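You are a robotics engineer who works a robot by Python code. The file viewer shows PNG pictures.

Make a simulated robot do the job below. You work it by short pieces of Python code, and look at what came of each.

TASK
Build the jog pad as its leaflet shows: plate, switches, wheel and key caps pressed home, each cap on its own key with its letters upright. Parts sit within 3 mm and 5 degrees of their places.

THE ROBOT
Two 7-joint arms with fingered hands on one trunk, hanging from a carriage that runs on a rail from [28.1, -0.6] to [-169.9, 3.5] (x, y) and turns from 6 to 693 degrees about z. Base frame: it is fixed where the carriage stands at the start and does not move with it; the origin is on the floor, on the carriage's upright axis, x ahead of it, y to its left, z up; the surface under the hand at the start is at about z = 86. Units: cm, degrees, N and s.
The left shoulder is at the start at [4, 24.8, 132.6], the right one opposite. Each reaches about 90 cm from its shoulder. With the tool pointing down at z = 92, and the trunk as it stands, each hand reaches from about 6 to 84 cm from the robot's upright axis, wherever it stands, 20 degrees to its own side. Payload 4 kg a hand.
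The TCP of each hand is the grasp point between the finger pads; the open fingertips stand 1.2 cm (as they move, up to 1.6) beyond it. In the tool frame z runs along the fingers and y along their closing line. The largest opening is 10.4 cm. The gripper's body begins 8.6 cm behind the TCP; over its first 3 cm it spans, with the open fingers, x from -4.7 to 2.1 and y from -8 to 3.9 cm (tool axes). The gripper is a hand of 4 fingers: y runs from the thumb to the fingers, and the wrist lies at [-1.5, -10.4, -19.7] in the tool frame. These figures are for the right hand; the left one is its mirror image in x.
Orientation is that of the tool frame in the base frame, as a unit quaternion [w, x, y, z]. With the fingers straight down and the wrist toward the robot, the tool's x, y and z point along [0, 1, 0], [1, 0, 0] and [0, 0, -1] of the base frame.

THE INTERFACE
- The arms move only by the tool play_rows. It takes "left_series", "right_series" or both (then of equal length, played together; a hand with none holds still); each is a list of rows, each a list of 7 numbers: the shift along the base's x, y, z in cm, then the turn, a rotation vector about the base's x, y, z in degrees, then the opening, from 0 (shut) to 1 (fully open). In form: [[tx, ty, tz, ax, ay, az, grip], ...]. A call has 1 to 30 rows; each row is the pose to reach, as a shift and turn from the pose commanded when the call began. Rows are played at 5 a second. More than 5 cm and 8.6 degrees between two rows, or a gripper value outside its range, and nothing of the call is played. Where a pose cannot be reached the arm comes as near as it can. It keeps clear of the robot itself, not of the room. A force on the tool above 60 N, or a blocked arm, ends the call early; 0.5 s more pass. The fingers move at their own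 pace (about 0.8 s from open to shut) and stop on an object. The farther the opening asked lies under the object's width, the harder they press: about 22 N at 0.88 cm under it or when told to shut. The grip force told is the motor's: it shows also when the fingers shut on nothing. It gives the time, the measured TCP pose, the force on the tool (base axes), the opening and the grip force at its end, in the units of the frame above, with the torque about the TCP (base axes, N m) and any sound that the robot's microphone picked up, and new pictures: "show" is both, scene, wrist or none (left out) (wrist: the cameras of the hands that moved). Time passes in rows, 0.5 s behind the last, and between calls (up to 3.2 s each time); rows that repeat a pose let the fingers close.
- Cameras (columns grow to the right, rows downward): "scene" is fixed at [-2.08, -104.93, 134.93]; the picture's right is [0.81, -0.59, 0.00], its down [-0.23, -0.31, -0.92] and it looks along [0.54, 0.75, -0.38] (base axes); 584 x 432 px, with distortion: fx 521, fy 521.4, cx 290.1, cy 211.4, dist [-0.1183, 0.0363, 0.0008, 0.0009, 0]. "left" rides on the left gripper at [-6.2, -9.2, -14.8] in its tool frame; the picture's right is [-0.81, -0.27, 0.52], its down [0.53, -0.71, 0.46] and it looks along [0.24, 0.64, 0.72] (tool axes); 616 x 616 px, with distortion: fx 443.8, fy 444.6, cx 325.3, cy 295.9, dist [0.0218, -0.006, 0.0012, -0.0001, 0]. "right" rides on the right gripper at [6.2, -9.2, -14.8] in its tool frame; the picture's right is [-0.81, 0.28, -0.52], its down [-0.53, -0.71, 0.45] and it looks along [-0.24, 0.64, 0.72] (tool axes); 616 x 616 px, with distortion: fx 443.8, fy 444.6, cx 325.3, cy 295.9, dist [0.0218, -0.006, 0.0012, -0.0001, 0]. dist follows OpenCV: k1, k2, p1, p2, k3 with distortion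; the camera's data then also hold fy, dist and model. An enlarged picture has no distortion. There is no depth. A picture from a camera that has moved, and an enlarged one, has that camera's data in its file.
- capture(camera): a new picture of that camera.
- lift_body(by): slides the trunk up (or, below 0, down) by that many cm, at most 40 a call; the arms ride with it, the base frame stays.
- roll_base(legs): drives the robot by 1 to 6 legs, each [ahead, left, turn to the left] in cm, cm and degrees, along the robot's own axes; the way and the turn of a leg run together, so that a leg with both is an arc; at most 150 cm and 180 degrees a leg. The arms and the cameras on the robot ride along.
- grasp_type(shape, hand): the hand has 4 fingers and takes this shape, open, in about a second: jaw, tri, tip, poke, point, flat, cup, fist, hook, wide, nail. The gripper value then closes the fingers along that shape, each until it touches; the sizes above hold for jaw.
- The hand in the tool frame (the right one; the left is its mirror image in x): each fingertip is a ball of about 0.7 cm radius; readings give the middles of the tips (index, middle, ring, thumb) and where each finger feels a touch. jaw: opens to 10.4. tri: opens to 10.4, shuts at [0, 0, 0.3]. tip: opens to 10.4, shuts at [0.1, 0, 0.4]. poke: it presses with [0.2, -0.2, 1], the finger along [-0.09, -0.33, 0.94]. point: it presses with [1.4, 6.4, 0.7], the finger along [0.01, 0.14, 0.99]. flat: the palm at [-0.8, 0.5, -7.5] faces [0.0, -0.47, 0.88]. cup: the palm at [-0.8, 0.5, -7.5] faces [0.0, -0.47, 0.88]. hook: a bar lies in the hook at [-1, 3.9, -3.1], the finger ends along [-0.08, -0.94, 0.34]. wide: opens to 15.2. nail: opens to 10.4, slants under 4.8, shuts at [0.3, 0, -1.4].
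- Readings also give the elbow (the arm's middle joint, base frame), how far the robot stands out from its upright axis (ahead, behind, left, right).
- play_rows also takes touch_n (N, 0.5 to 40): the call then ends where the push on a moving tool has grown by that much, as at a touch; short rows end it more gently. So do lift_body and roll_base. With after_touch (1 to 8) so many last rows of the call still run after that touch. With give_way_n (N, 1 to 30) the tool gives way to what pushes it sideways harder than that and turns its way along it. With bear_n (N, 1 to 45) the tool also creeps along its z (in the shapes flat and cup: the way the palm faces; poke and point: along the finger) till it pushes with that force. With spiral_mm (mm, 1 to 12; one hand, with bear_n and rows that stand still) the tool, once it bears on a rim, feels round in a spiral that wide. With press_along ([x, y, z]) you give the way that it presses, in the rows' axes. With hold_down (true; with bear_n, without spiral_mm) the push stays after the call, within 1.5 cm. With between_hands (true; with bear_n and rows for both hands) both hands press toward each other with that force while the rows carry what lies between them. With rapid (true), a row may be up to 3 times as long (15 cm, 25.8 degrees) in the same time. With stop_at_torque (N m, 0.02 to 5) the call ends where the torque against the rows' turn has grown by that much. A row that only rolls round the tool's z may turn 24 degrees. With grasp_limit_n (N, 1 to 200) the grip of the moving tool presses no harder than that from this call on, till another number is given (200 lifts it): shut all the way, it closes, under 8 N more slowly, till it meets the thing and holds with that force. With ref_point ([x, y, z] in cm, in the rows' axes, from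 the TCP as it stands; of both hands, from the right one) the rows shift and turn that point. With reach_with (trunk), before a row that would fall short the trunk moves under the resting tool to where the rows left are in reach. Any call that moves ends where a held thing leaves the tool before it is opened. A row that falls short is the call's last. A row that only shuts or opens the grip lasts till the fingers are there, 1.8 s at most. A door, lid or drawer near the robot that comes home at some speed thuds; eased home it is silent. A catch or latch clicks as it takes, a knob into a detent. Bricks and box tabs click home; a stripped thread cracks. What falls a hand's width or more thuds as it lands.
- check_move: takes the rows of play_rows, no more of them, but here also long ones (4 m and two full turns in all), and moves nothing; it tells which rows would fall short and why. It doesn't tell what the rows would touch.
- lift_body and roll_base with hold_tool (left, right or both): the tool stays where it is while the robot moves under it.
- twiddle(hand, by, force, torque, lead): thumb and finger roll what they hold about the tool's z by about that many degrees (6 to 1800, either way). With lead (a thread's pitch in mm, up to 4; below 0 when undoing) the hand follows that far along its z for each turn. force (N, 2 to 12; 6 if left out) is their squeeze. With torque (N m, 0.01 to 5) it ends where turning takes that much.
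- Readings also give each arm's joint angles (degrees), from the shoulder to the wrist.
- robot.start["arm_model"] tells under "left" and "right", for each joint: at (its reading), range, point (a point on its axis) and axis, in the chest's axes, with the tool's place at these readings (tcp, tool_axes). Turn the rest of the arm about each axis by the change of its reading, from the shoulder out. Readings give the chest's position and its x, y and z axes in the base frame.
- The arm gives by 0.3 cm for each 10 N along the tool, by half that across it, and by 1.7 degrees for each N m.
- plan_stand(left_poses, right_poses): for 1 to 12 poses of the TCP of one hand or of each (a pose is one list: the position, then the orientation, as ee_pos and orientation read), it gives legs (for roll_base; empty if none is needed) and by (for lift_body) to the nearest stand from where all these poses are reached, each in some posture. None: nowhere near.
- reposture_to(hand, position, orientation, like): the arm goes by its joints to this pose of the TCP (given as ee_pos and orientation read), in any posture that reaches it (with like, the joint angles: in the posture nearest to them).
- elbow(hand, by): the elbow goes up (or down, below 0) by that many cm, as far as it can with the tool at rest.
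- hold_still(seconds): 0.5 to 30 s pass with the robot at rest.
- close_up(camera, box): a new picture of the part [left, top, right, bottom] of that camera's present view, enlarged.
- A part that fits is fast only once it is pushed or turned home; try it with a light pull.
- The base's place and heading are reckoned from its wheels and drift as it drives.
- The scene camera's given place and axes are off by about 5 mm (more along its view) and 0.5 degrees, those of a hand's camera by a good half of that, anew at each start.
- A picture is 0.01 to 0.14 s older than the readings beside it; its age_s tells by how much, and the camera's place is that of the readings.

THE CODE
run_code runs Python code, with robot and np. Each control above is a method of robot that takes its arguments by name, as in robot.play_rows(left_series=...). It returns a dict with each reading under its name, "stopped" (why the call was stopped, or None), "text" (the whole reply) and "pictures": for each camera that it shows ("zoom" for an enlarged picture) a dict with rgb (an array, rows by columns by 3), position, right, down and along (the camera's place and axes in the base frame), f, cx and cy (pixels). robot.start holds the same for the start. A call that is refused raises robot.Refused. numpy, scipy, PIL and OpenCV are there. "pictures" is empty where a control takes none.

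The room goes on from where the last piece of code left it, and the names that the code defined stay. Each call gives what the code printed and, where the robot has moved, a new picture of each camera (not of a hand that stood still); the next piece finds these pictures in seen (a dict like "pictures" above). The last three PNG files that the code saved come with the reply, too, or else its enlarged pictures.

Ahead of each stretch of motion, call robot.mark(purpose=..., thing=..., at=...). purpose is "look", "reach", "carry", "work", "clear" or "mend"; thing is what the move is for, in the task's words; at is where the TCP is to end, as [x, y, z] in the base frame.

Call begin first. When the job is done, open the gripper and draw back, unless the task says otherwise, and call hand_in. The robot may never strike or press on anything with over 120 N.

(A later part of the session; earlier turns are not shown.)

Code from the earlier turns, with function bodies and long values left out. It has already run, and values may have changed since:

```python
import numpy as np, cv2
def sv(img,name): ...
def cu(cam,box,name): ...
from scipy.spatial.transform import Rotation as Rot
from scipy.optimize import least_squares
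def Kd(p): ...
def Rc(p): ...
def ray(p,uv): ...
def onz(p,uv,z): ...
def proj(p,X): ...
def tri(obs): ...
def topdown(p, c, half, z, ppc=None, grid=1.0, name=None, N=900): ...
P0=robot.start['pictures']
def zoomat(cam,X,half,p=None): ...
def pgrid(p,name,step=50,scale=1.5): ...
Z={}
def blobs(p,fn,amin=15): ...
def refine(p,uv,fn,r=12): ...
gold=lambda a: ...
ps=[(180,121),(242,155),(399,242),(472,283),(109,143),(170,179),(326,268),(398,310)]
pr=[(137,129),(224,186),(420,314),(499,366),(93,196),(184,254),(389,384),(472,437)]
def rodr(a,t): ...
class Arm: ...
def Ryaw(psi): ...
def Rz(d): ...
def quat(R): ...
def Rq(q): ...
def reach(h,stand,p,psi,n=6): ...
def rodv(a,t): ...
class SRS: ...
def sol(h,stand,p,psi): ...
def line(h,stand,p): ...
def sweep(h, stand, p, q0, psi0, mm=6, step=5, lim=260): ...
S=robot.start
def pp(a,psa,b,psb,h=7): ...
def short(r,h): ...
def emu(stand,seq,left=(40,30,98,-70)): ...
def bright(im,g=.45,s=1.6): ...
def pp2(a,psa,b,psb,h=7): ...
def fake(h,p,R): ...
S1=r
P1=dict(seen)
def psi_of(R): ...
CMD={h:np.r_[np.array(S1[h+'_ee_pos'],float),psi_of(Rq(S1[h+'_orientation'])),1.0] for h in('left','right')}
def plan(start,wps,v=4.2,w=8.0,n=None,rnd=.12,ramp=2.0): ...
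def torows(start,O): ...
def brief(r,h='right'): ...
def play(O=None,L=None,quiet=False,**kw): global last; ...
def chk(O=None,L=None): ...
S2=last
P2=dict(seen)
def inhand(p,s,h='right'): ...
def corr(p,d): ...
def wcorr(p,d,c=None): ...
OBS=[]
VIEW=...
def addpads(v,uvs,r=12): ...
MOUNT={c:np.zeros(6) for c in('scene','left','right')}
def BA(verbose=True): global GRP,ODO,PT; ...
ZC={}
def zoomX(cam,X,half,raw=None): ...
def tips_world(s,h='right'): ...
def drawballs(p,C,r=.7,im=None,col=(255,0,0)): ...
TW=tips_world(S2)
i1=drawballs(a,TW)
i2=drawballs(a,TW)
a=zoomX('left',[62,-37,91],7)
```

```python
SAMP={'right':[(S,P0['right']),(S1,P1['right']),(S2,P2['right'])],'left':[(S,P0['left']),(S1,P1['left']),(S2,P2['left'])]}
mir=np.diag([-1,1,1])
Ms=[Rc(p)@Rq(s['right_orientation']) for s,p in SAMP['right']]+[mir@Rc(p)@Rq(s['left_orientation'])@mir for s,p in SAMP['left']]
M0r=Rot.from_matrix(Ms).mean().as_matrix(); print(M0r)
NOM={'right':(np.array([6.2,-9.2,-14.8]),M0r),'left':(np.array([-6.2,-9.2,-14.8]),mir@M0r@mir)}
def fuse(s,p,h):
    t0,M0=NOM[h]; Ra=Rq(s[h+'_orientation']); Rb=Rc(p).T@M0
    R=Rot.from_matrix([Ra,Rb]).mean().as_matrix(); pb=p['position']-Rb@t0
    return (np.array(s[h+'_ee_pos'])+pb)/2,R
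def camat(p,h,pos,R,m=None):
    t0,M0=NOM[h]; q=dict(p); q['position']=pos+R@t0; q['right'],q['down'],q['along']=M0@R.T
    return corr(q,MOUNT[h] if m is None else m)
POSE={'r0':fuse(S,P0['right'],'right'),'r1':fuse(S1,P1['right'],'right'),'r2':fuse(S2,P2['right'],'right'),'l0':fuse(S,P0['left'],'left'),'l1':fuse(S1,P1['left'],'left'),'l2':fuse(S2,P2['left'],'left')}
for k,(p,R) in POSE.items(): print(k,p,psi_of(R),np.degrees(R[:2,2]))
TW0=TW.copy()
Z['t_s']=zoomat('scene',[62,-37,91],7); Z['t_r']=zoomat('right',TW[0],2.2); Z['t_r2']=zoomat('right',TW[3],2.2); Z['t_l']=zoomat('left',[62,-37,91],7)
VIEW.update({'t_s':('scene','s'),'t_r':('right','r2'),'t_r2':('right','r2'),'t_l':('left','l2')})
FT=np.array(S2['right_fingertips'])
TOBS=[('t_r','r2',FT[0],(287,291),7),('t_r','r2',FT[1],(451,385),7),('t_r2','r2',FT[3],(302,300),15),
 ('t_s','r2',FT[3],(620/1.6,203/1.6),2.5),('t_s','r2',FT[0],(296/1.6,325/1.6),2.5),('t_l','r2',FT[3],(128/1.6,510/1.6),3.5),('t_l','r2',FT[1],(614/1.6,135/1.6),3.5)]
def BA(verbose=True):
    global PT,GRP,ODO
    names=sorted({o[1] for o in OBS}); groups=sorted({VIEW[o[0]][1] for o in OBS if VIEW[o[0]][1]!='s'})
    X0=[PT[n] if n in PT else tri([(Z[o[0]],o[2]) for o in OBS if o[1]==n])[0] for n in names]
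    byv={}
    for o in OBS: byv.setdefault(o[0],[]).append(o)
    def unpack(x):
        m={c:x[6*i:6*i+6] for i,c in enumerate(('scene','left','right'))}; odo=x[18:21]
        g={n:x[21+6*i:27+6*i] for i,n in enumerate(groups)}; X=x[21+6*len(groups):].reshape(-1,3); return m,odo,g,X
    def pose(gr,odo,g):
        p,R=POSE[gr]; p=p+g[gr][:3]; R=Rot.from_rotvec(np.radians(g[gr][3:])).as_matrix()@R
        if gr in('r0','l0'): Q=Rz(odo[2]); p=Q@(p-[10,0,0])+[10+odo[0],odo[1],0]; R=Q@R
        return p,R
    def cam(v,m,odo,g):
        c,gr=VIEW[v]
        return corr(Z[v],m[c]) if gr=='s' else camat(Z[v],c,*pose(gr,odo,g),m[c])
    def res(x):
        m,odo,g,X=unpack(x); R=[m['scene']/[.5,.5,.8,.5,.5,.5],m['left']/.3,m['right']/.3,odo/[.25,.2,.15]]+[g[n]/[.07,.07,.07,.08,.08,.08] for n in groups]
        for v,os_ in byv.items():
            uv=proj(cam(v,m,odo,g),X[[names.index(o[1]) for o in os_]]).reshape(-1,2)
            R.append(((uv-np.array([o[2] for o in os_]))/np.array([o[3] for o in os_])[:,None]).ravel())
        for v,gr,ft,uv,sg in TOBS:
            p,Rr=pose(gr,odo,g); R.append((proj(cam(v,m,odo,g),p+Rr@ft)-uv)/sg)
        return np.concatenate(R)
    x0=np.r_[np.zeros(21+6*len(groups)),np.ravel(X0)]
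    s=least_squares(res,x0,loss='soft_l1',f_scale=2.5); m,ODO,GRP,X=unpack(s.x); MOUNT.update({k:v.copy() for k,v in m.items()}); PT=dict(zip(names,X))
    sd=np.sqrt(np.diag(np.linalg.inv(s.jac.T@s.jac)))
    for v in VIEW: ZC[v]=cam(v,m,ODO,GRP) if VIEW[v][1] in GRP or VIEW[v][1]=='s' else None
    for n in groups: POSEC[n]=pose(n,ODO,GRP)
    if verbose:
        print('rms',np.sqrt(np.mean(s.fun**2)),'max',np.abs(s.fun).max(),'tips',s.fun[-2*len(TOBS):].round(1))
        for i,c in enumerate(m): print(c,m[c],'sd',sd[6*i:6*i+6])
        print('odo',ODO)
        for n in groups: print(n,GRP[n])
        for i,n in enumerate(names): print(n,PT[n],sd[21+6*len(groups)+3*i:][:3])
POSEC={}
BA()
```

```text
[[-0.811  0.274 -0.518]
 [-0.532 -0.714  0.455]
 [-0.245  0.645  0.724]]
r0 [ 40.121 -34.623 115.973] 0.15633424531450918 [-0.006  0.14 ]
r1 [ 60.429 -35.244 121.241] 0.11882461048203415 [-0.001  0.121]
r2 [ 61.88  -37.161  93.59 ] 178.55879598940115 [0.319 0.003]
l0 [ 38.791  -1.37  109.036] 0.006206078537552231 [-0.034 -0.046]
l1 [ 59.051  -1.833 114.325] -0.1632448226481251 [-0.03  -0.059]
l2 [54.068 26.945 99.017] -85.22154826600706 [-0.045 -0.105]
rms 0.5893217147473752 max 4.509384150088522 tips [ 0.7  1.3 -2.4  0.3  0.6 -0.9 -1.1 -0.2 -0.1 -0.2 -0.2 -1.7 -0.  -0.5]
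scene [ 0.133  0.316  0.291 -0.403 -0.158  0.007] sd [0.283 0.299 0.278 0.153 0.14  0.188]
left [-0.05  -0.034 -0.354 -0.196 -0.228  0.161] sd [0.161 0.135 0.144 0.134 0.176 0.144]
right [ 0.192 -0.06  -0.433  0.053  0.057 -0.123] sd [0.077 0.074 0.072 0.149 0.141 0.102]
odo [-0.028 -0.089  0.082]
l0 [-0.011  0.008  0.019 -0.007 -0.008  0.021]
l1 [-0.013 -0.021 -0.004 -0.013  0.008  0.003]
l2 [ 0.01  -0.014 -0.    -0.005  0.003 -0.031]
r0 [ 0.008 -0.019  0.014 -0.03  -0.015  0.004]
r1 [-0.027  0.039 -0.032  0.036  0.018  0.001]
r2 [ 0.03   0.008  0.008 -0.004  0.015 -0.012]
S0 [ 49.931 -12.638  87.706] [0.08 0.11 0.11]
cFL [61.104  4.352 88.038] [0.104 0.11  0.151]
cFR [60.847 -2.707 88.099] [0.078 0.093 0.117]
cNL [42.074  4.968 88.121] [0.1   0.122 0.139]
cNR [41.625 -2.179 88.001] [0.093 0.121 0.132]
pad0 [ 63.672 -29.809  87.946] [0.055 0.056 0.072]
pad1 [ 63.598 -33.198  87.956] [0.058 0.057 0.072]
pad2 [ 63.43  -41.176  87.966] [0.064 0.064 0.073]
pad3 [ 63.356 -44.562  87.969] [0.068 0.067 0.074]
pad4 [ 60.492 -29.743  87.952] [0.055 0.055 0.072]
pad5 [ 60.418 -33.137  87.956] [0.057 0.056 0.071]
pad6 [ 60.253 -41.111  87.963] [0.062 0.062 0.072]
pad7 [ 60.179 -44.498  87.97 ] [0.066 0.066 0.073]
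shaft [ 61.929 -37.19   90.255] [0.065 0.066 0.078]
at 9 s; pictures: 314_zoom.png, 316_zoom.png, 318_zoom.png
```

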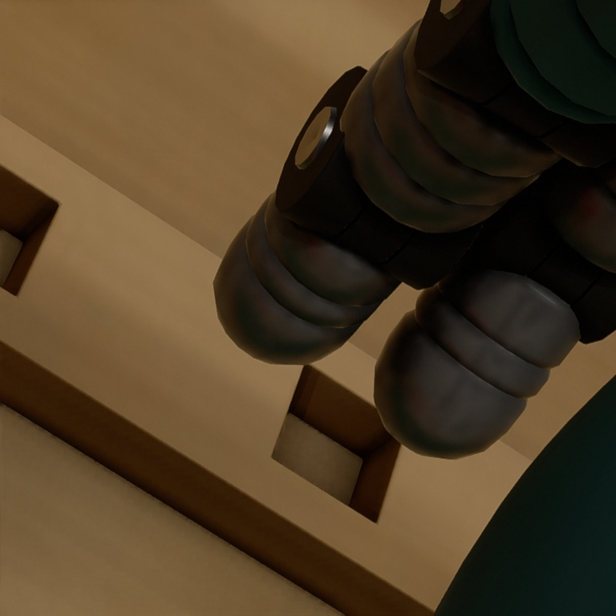

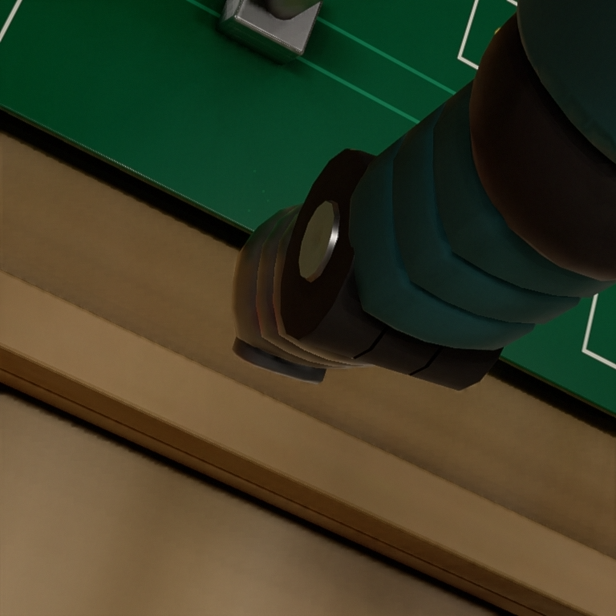

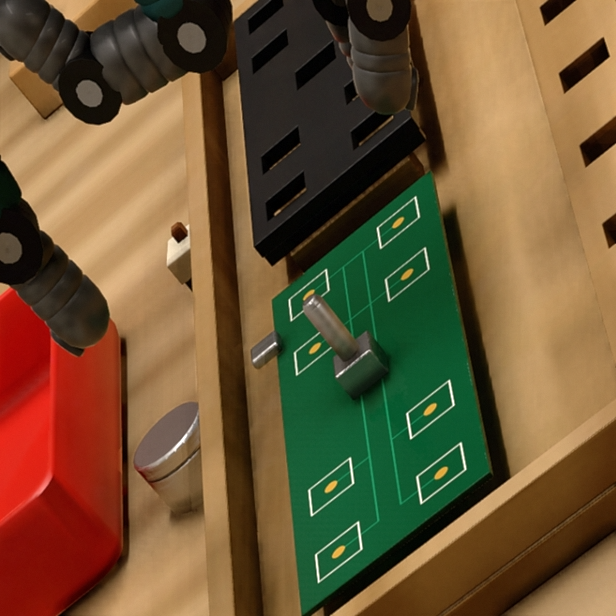

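```python
from scipy.ndimage import map_coordinates, gaussian_filter
def edge_pts(p,A,B,rng_px,n=14,pol=0,t0=.12,t1=.88,gam=.6):
    im=p.setdefault('_g',None)
    if im is None: im=p['_g']=gaussian_filter(255*(p['rgb']/255.)**gam,(.8,.8,0))
    ts=np.linspace(t0,t1,n); X=A+ts[:,None]*(B-A); uv=proj(p,X); d=proj(p,B)-proj(p,A); L=np.linalg.norm(d); d/=L; nr=np.array([-d[1],d[0]])
    s=np.arange(-rng_px-1,rng_px+1.01,.5); H,W=im.shape[:2]; al=np.linspace(-1,1,3)*min(2.5,L*(t1-t0)/n/2)
    G=uv[:,None,None,:]+s[None,:,None,None]*nr+al[None,None,:,None]*d
    V=np.stack([map_coordinates(im[...,c],[G[...,1],G[...,0]],order=1,mode='nearest') for c in range(3)],-1).mean(2)
    g=(V[:,2:]-V[:,:-2]); mag=np.linalg.norm(g,axis=2)
    if pol: mag=mag*(np.sign(g.sum(2))==pol)
    s=s[1:-1]; wg=mag*np.exp(-.5*(s/(rng_px*.9))**2); out=[]
    for i in range(n):
        if not(3<uv[i,0]<W-4 and 3<uv[i,1]<H-4): continue
        j=wg[i].argmax()
        if j==0 or j==len(s)-1 or mag[i,j]<2.5: continue
        a,b,c=mag[i,j-1:j+2]; o=np.clip(.5*(a-c)/(a-2*b+c-1e-9),-1,1)
        out.append((ts[i],uv[i]+(s[j]+o*.5)*nr))
    return out
def fit_edges(model,x0,rngs=(10,5,3),prior=None,n=12,verbose=True,fs=.8):
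    # model(x) -> list of (picture, A, B)
    x=np.array(x0,float); xp=x.copy()
    for rg in rngs:
        segs=model(x); M=[edge_pts(sg[0],np.array(sg[1],float),np.array(sg[2],float),rg,n) for sg in segs]
        def res(y):
            R=[]
            for sg,m in zip(model(y),M):
                if not m: continue
                a,b=proj(sg[0],[sg[1],sg[2]]); d=(b-a)/np.linalg.norm(b-a); q=np.array([k[1] for k in m])-a
                R.append(q[:,1]*d[0]-q[:,0]*d[1])
            if prior is not None: R.append((y-xp)/prior)
            return np.concatenate(R)
        s=least_squares(res,x,loss='cauchy',f_scale=max(fs,rg/5),x_scale=.1); x=s.x
    if verbose: print('fit',x,'med|r| %.2f inl %.2f n %d'%(np.median(np.abs(s.fun)),np.mean(np.abs(s.fun)<1.5),len(s.fun)))
    return x
def overlay(segs,p,g=.6,s=1.5,col=(255,0,255)):
    im=bright(p['rgb'],g,s)
    for sg in segs:
        if sg[0] is p or sg[0].get('rgb') is p['rgb']:
            a,b=(proj(sg[0],[sg[1],sg[2]])+.5)*s-.5; L=np.linalg.norm(b-a); k=max(2,int(L/9))
            for t in np.linspace(0,1,k): cv2.circle(im,tuple(int(v) for v in np.round((a+t*(b-a))*4)),4,col,-1,cv2.LINE_AA,2)
    return im
def frame(x,y,z,yaw):
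    R=Rz(yaw); o=np.array([x,y,z]); return lambda *v: o+R@np.array(v,float)
# case frame: u along +x (long), v along +y
def case_model(x):
    F=frame(*x[:4]); Lo,Wo,Li,Wi,h=x[4:9]; o=[]
    g=2.3
    for v in('case_l','case_l1','case_l2','case_s'):
        p=ZC[v]
        for sx in(1,-1):
            if v=='case_l1' and sx<0: continue
            if not(v=='case_l2' and sx>0): 
                o+=[(p,F(sx*Lo,-Wo,0),F(sx*Lo,Wo,0)),(p,F(sx*Li,-Wi,0),F(sx*Li,Wi,0))]
            for sy in(1,-1):
                e=4.4 if (sx<0 and sy<0) else Li
                o+=[(p,F(sx*g,sy*Wo,0),F(sx*e,sy*Wo,0)),(p,F(sx*g,sy*Wi,0),F(sx*e,sy*Wi,0))]
    o+=[(ZC['case_l2'],F(2.3,-Wi,-h),F(Li,-Wi,-h)),(ZC['case_s'],F(2.3,Wi,-h),F(Li,Wi,-h)),(ZC['case_s'],F(-2.3,Wi,-h),F(-7,Wi,-h)),(ZC['case_l'],F(Li,-Wi,-h),F(Li,Wi,-h))]
    return o
xc=fit_edges(case_model,[51.4,1.1,88.06,-2.0,9.6,3.55,9.0,2.97,.75],rngs=(5,3,2))
for v,nm in zip(('case_l','case_l2','case_s'),'abc'): sv(overlay(case_model(xc),ZC[v]),nm+'.png')
def board_model(x):
    F=frame(*x[:4]); L,W=x[4:6]; c=[F(L,W,0),F(L,-W,0),F(-L,-W,0),F(-L,W,0)]
    return [(ZC[v],c[i],c[(i+1)%4]) for v in('board_r','board_r1','board_r2','board_s','board_l2') for i in range(4)]
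pc=np.mean([PT['pad%d'%i] for i in range(8)],0); print(pc,np.degrees(np.arctan2(*(PT['pad0']+PT['pad4']-PT['pad3']-PT['pad7'])[1::-1])))
xb=fit_edges(board_model,[*pc,88.8,8.9,2.88],rngs=(4,2),prior=np.array([.1,.1,.002,.2,.2,.2]))
```

```text
fit [51.378  1.132 88.124 -1.771  9.6    3.508  9.065  2.977  1.013] med|r| 0.46 inl 0.88 n 527
[ 61.925 -37.154  87.96 ] 88.7788967197336
fit [ 61.921 -37.152  87.937  88.833   8.963   2.873] med|r| 0.31 inl 0.90 n 235
at 9 s; pictures: a.png, b.png, c.png
```

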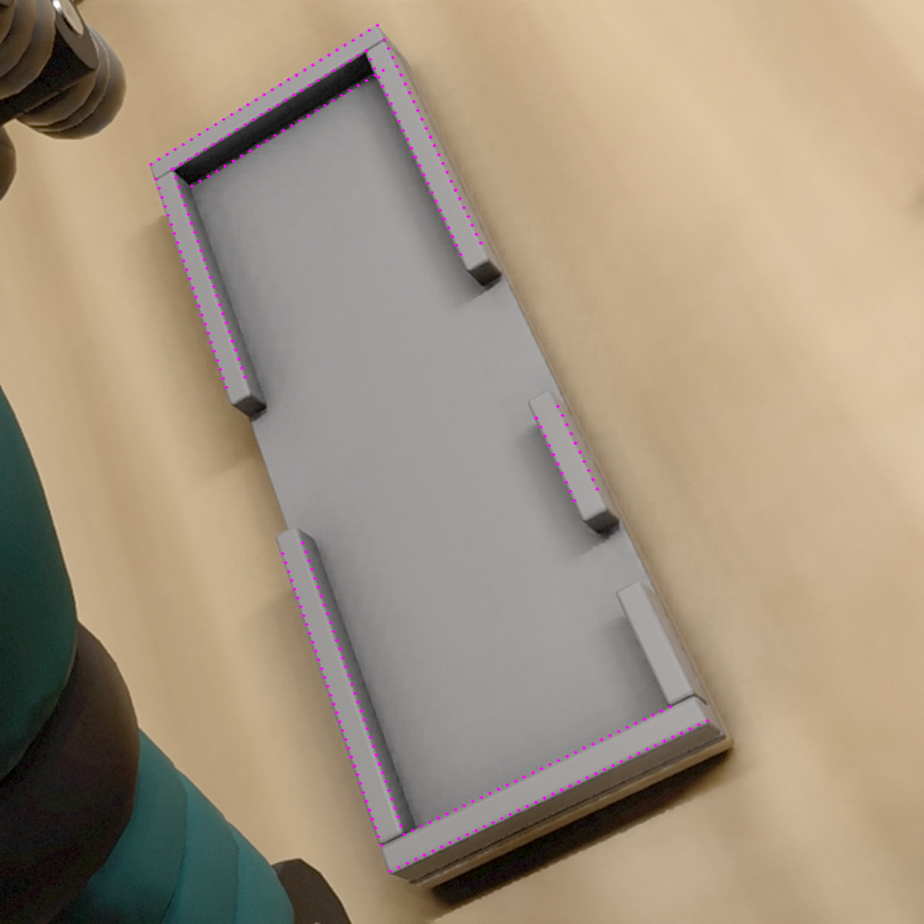

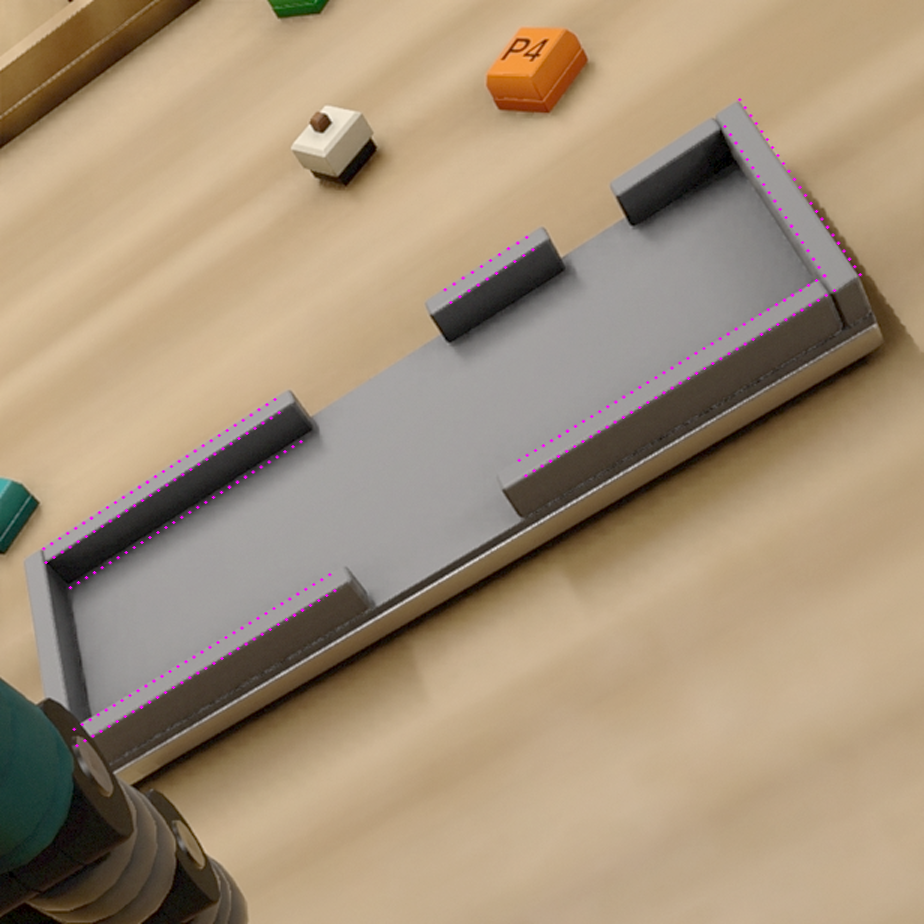

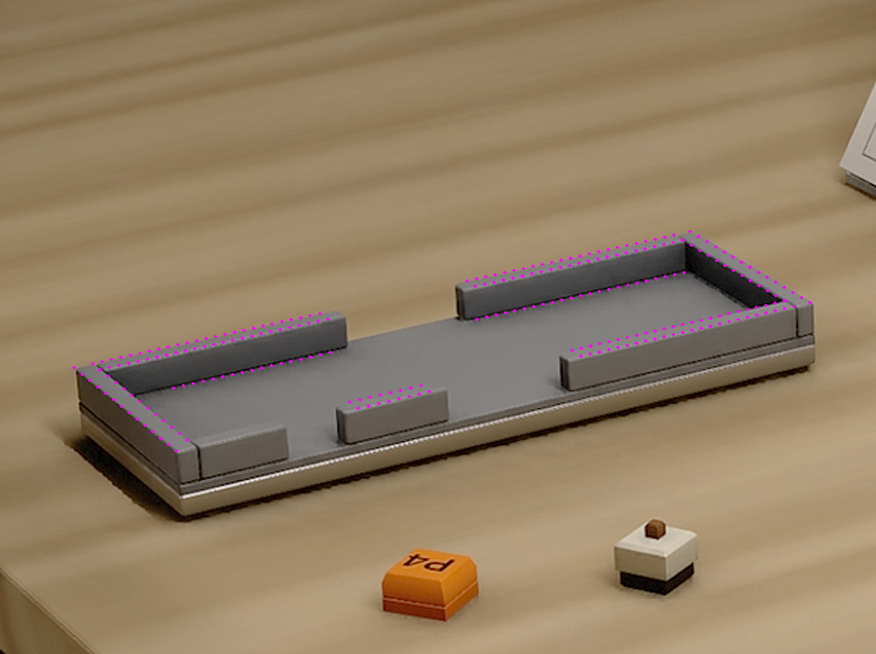

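```python
print('tray corner out',tri([(ZC['board_s'],(194,55)),(ZC['board_r'],(84,1)),(ZC['board_l2'],(200,598))]))
print('tray corner in',tri([(ZC['board_s'],(192,66)),(ZC['board_r'],(99,14)),(ZC['board_r1'],(127,23))]))
im1=topdown(ZC['board_r2'],(64.5,-39),6,88.2,N=600); im2=topdown(ZC['board_r1'],(64.5,-39),6,88.2,N=600)
sv(bright(np.hstack([im1,im2]),.7,1),'a.png')
```

```text
tray corner out (array([ 66.917, -26.304,  88.293]), [0.323, 0.23, 0.161])
tray corner in (array([ 66.812, -26.754,  88.137]), [0.033, 0.044, 0.012])
at 9 s; pictures: a.png
```

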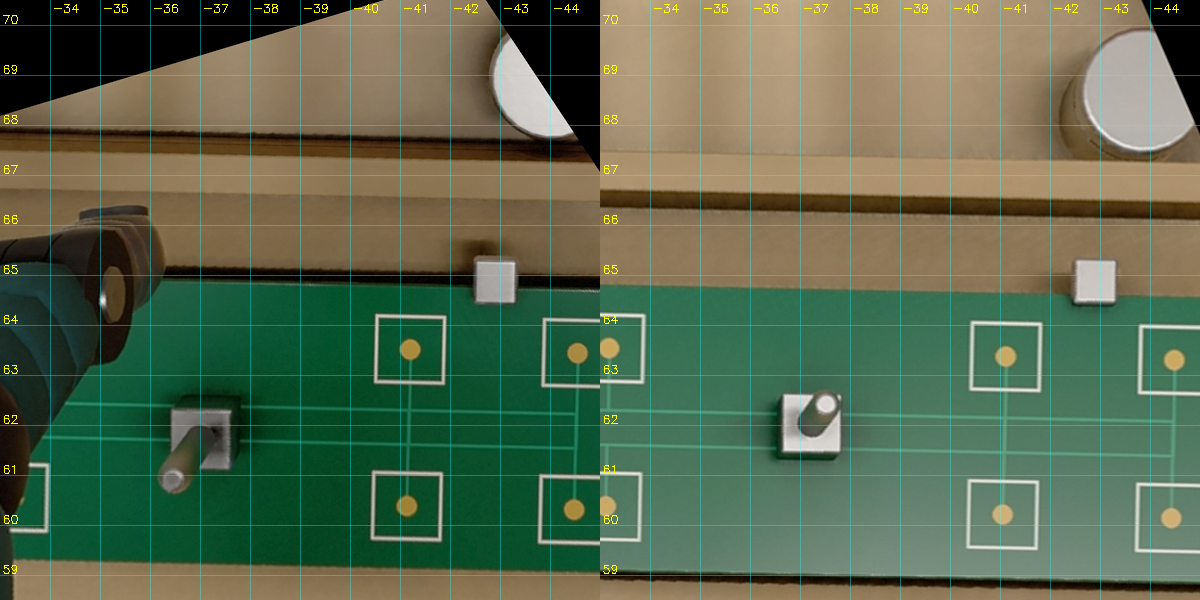

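```python
def brief(r,h='right'):
    R=Rq(r[h+'_orientation']); tilt=np.degrees(R[:2,2])
    print('t',r['time'],'stop',r['stopped'],'| pos',r[h+'_ee_pos'],'psi %.2f'%psi_of(R),'tilt',tilt.round(2),'| F',r[h+'_contact_force'],'M',r[h+'_moment'],'| w',r[h+'_width'],'gf',r[h+'_gripper_force'],'| q',r[h+'_joint angles'],'| cmd',CMD[h].round(2))
    known=('time','left','right_','right joints','trunk travel','robot x','stands out','chest ')
    for l in r['text'].split('\n'):
        if not l.startswith(known) or 'touch' in l or 'feel' in l: print('   >',l)
robot.mark(purpose='reach',thing='board',at=[61.8,-37.15,88.3])
O=np.array([[61.78,-37.3,92.9,178.4,.7],[61.75,-37.3,92.0,178.5,.62],[61.72,-37.3,91.0,178.55,.595],[61.72,-37.3,90.0,178.55,.595],[61.72,-37.3,89.2,178.55,.595],[61.72,-37.3,88.6,178.55,.595],[61.72,-37.3,88.2,178.55,.595]])
r=play(O,touch_n=4); print(r['right_fingertips'])
def look(cam,X,half):
    raw=robot.capture(camera=cam)['pictures'][cam]
    if cam=='scene': return corr(zoomat(cam,X,half,corr(raw,MOUNT[cam])),MOUNT[cam])
    pose=POSEC['l2'] if cam=='left' else fuse(last,raw,'right')
    return camat(zoomat(cam,X,half,camat(raw,cam,*pose)),cam,*pose)
a=look('left',[62,-37,88.5],5); sv(bright(a['rgb'],.6),'a.png')
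a=look('scene',[62,-37,88.5],5); sv(bright(a['rgb'],.6),'b.png')
```

```text
t 12.3 stop None | pos [61.75, -37.22, 88.27] psi 178.38 tilt [0.24 0.08] | F [-0.9, -0.1, -0.2] M [0.01, -0.01, 0.01] | w 6.22 gf 0.1 | q [42.5, 47.3, -65.5, 74.5, 79.1, -103.4, -154.2] | cmd [ 61.72 -37.3   88.2  178.55   0.6 ]
[[0.85, 3.76, 0.29], [-0.89, 3.89, 0.49], [-2.53, -0.71, -5.56], [-0.03, -3.89, 0.27]]
at 12 s; pictures: scene, right, a.png, b.png
```

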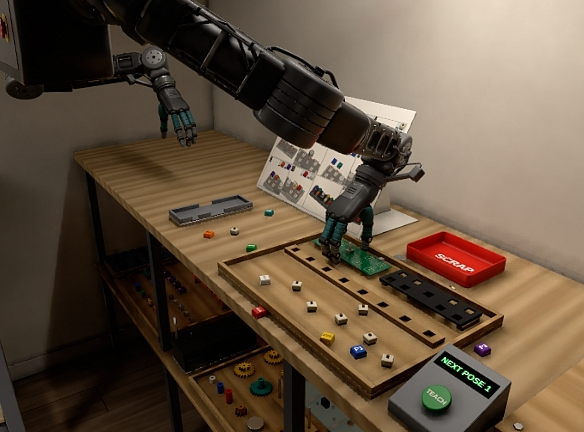

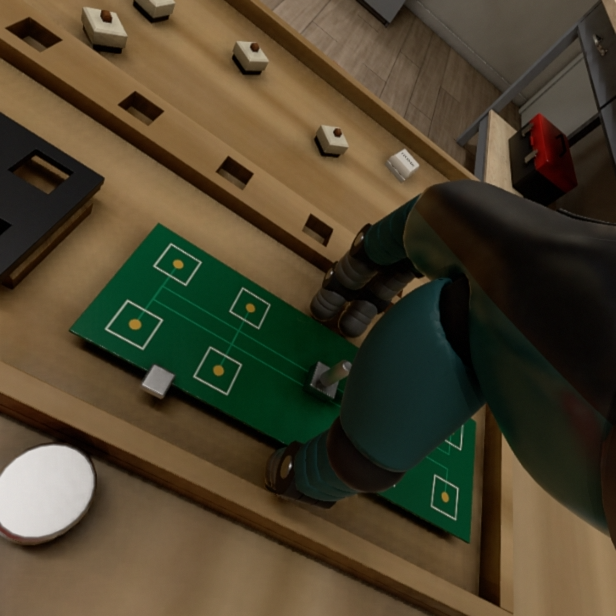

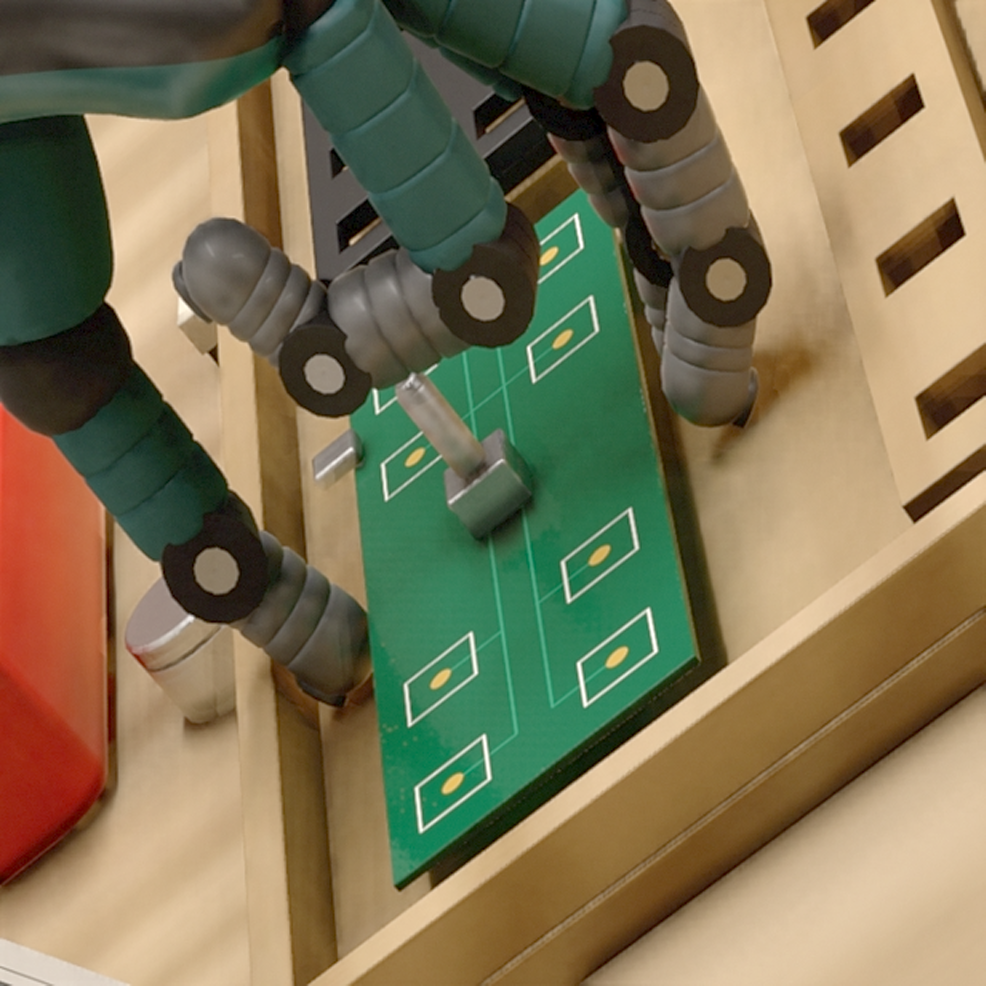

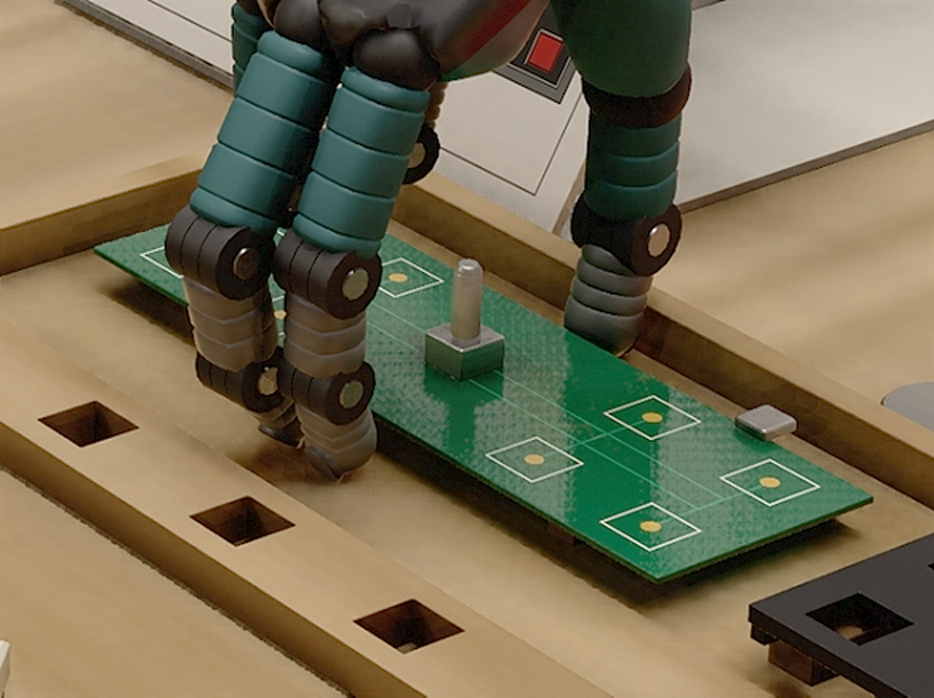

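```python
c=CMD['right'].copy(); c[4]=.45
r=play(np.array([c]),grasp_limit_n=12); print(r['right_fingertips'])
a=look('left',[62,-37,88.5],5); sv(bright(a['rgb'],.6),'a.png')
PADS=np.array([[7.4,1.6,0],[4,1.6,0],[-4,1.6,0],[-7.4,1.6,0],[7.4,-1.6,0],[4,-1.6,0],[-4,-1.6,0],[-7.4,-1.6,0]])*[1,-1,1]*.9975 # case frame: +u = left end, -v = USB side
print([ (Rz(-88.78)@(PT['pad%d'%i]-pc)).round(3).tolist() for i in range(8)])
```

```text
t 13.4 stop None | pos [61.76, -37.24, 88.29] psi 178.38 tilt [ 0.32 -0.  ] | F [0.2, -0.4, 0.1] M [0.03, 0.05, -0.04] | w 5.22 gf 12.1 | q [42.5, 47.3, -65.4, 74.5, 79.1, -103.4, -154.2] | cmd [ 61.72 -37.3   88.2  178.55   0.45]
   > right_touch: [[0.91, 2.88, 0.36], [-0.91, 2.97, 0.37], -, [-0.05, -2.92, 0.39]]
[[0.96, 3.38, 0.4], [-0.92, 3.4, 0.45], [-2.45, -0.67, -6.01], [0.04, -3.41, 0.27]]
[[7.381, -1.59, -0.013], [3.991, -1.589, -0.004], [-3.988, -1.591, 0.006], [-7.376, -1.589, 0.009], [7.379, 1.59, -0.008], [3.984, 1.592, -0.004], [-3.991, 1.587, 0.003], [-7.379, 1.589, 0.011]]
at 13 s; pictures: scene, right, a.png
```

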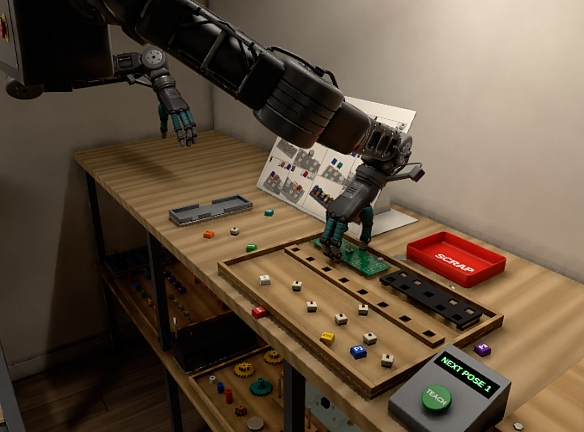

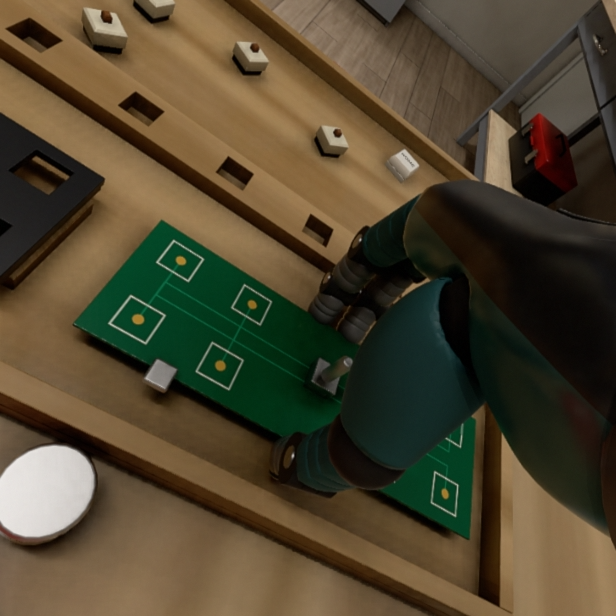

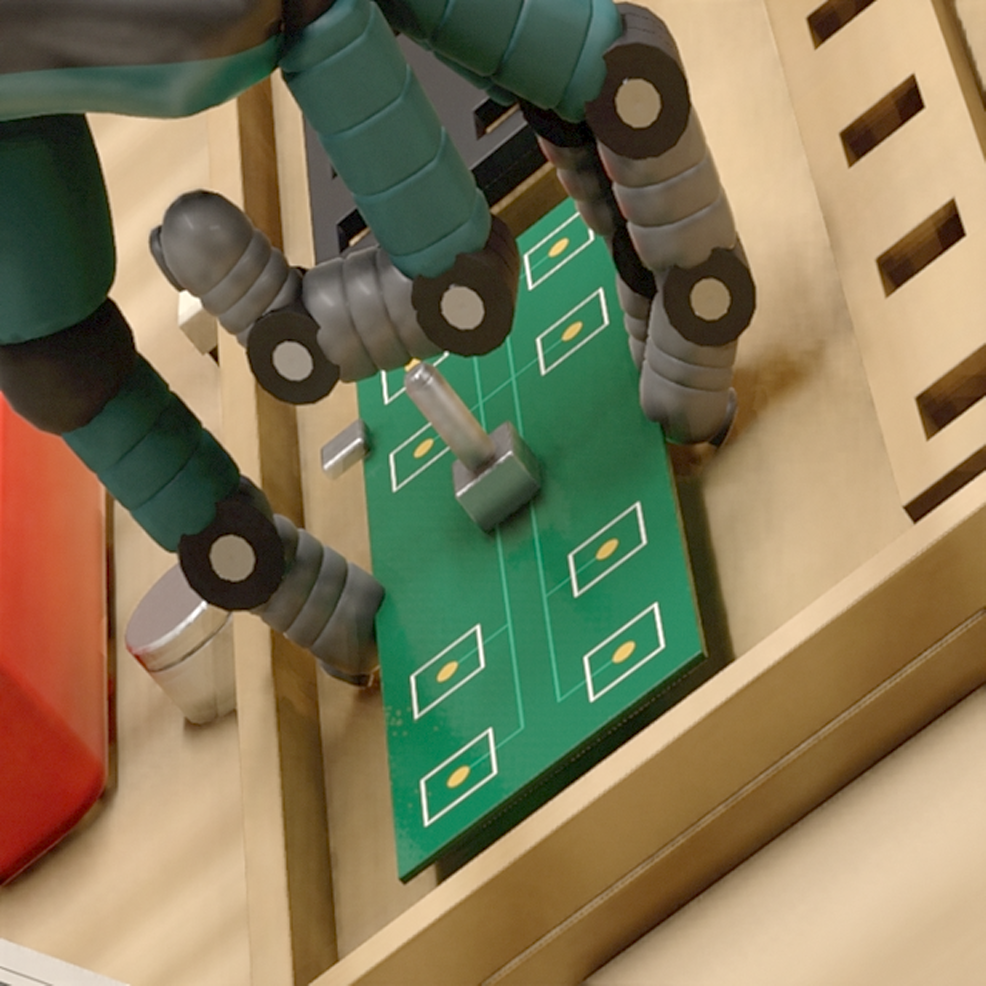

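```python
PADS=np.array([[7.38,-1.59,0],[3.99,-1.59,0],[-3.99,-1.59,0],[-7.38,-1.59,0],[7.38,1.59,0],[3.99,1.59,0],[-3.99,1.59,0],[-7.38,1.59,0]])
def toolcam(p,h='right'): return camat(p,h,np.zeros(3),np.eye(3))
def pose6(x): return np.array(x[:3]),Rot.from_euler('zyx',[x[3],x[4],x[5]],degrees=True).as_matrix() if False else Rot.from_euler('ZYX',[x[3],x[4],x[5]],degrees=True).as_matrix()
def padfit(pics,x0,idx,r=14,prior=None):
    x=np.array(x0,float)
    for it in range(2):
        o,R=pose6(x); ob=[]
        for p,ii in zip(pics,idx):
            for i in ii:
                uv=proj(p,o+R@PADS[i])
                try:
                    q=refine(p,uv,gold,r)
                    if np.isfinite(q).all(): ob.append((p,i,q))
                except Exception: pass
        def res(y):
            o,R=pose6(y); return np.concatenate([proj(p,o+R@PADS[i])-q for p,i,q in ob]+([(y-x0)/prior] if prior is not None else []))
        s=least_squares(res,x); x=s.x
    print('padfit',x,'n',len(ob),'rms %.2f'%np.sqrt(np.mean(s.fun**2))); return x
a=look('right',[61.8,-38.5,88],7.5); pos,R=fuse(last,robot.capture(camera='right')['pictures']['right'],'right')
xb=padfit([a],[61.8,-37.15,87.96,88.8,0,0],[[0,2,3,6,7]])
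o,Rb=pose6(xb); print('in tool',R.T@(o-pos),'yaw rel',xb[3]-psi_of(R),pos,psi_of(R))
rel=R.T@(o-pos); dyaw=xb[3]-psi_of(R)
psiT=-1.77-dyaw; pT=np.array([51.38,1.13,89.2])-Ryaw(psiT)@rel; print(psiT,pT)
c=CMD['right']; g=c[4]
O=plan(c,[(c[0],c[1],91.2,c[3],g),(c[0]-1.5,c[1]+2.5,92.6,c[3]-5,g),(pT[0],pT[1]-2,92.6,psiT+3,g),(pT[0],pT[1]-.05,91.2,psiT,g),(pT[0],pT[1]-.05,pT[2],psiT,g)],v=3.4,w=7.5,ramp=3)
print(len(O),chk(O)); print(O[[0,1,2,3,4,-5,-4,-3,-2,-1]])
```

```text
padfit [ 61.706 -37.172  88.071  88.429   0.066  -0.575] n 5 rms 0.03
in tool [-0.084  0.075  0.221] yaw rel -89.9934029710182 [ 61.778 -37.257  88.292] 178.42231313261345
88.2234029710182 [51.294  1.058 89.421]
17 True
[[ 61.705 -37.276  88.75  178.501   0.45 ]
 [ 61.56  -37.032  90.37  178.013   0.45 ]
 [ 60.607 -35.281  92.136 174.387   0.45 ]
 [ 59.558 -32.268  92.591 167.385   0.45 ]
 [ 58.762 -29.269  92.6   160.102   0.45 ]
 [ 52.444  -5.305  92.6   101.832   0.45 ]
 [ 51.673  -2.268  92.516  94.549   0.45 ]
 [ 51.319   0.159  91.423  89.615   0.45 ]
 [ 51.295   0.881  89.956  88.422   0.45 ]
 [ 51.294   1.008  89.421  88.223   0.45 ]]
at 13 s; pictures: scene, 330_zoom.png
```

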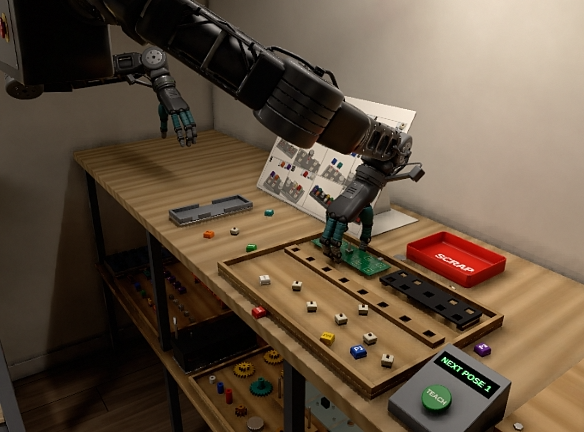

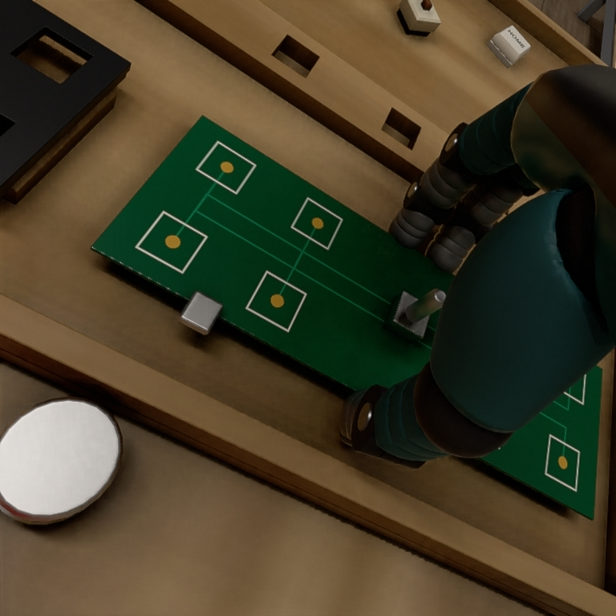

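```python
Z['W_r3']=robot.close_up(camera='right',box=[0,435,118,553])['pictures']['zoom']; ZC['W_r3']=camat(Z['W_r3'],'right',pos,R)
Z['plate_r3']=robot.close_up(camera='right',box=[0,0,300,300])['pictures']['zoom']; ZC['plate_r3']=camat(Z['plate_r3'],'right',pos,R)
robot.mark(purpose='carry',thing='board',at=[51.3,1.1,88.1])
r=play(O); print(r['right_fingertips'])
a=look('right',[51.4,1.1,88.5],9); sv(bright(a['rgb'],.7),'a.png')
b=look('left',[51.4,1.1,88.5],8); sv(bright(b['rgb'],.7),'b.png')
c_=look('scene',[51.4,1.1,88.5],8); sv(bright(c_['rgb'],.6),'c.png')
```

```text
t 17.6 stop stopped in row 17 (right hand): the held thing left the tool; the commanded pose is now the measured one | pos [51.27, 1.35, 89.53] psi 88.28 tilt [-0.12 -0.11] | F [0.6, 1.4, 1.4] M [-0.01, 0.06, 0.0] | w 4.45 gf 0.0 | q [20.7, 31.9, -63.7, 111.0, 49.3, -57.8, -29.0] | cmd [51.29  1.01 89.42 88.22  0.45]
   > right_touch: [-, -, -, [0.35, -3.35, 1.16]]
   > stopped in row 17 (right hand): the held thing left the tool; the commanded pose is now the measured one
[[0.96, 2.95, 0.46], [-0.85, 3.07, 0.35], [-2.46, -0.75, -5.7], [0.02, -2.97, 0.32]]
at 18 s; pictures: scene, right, a.png, b.png, c.png
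```

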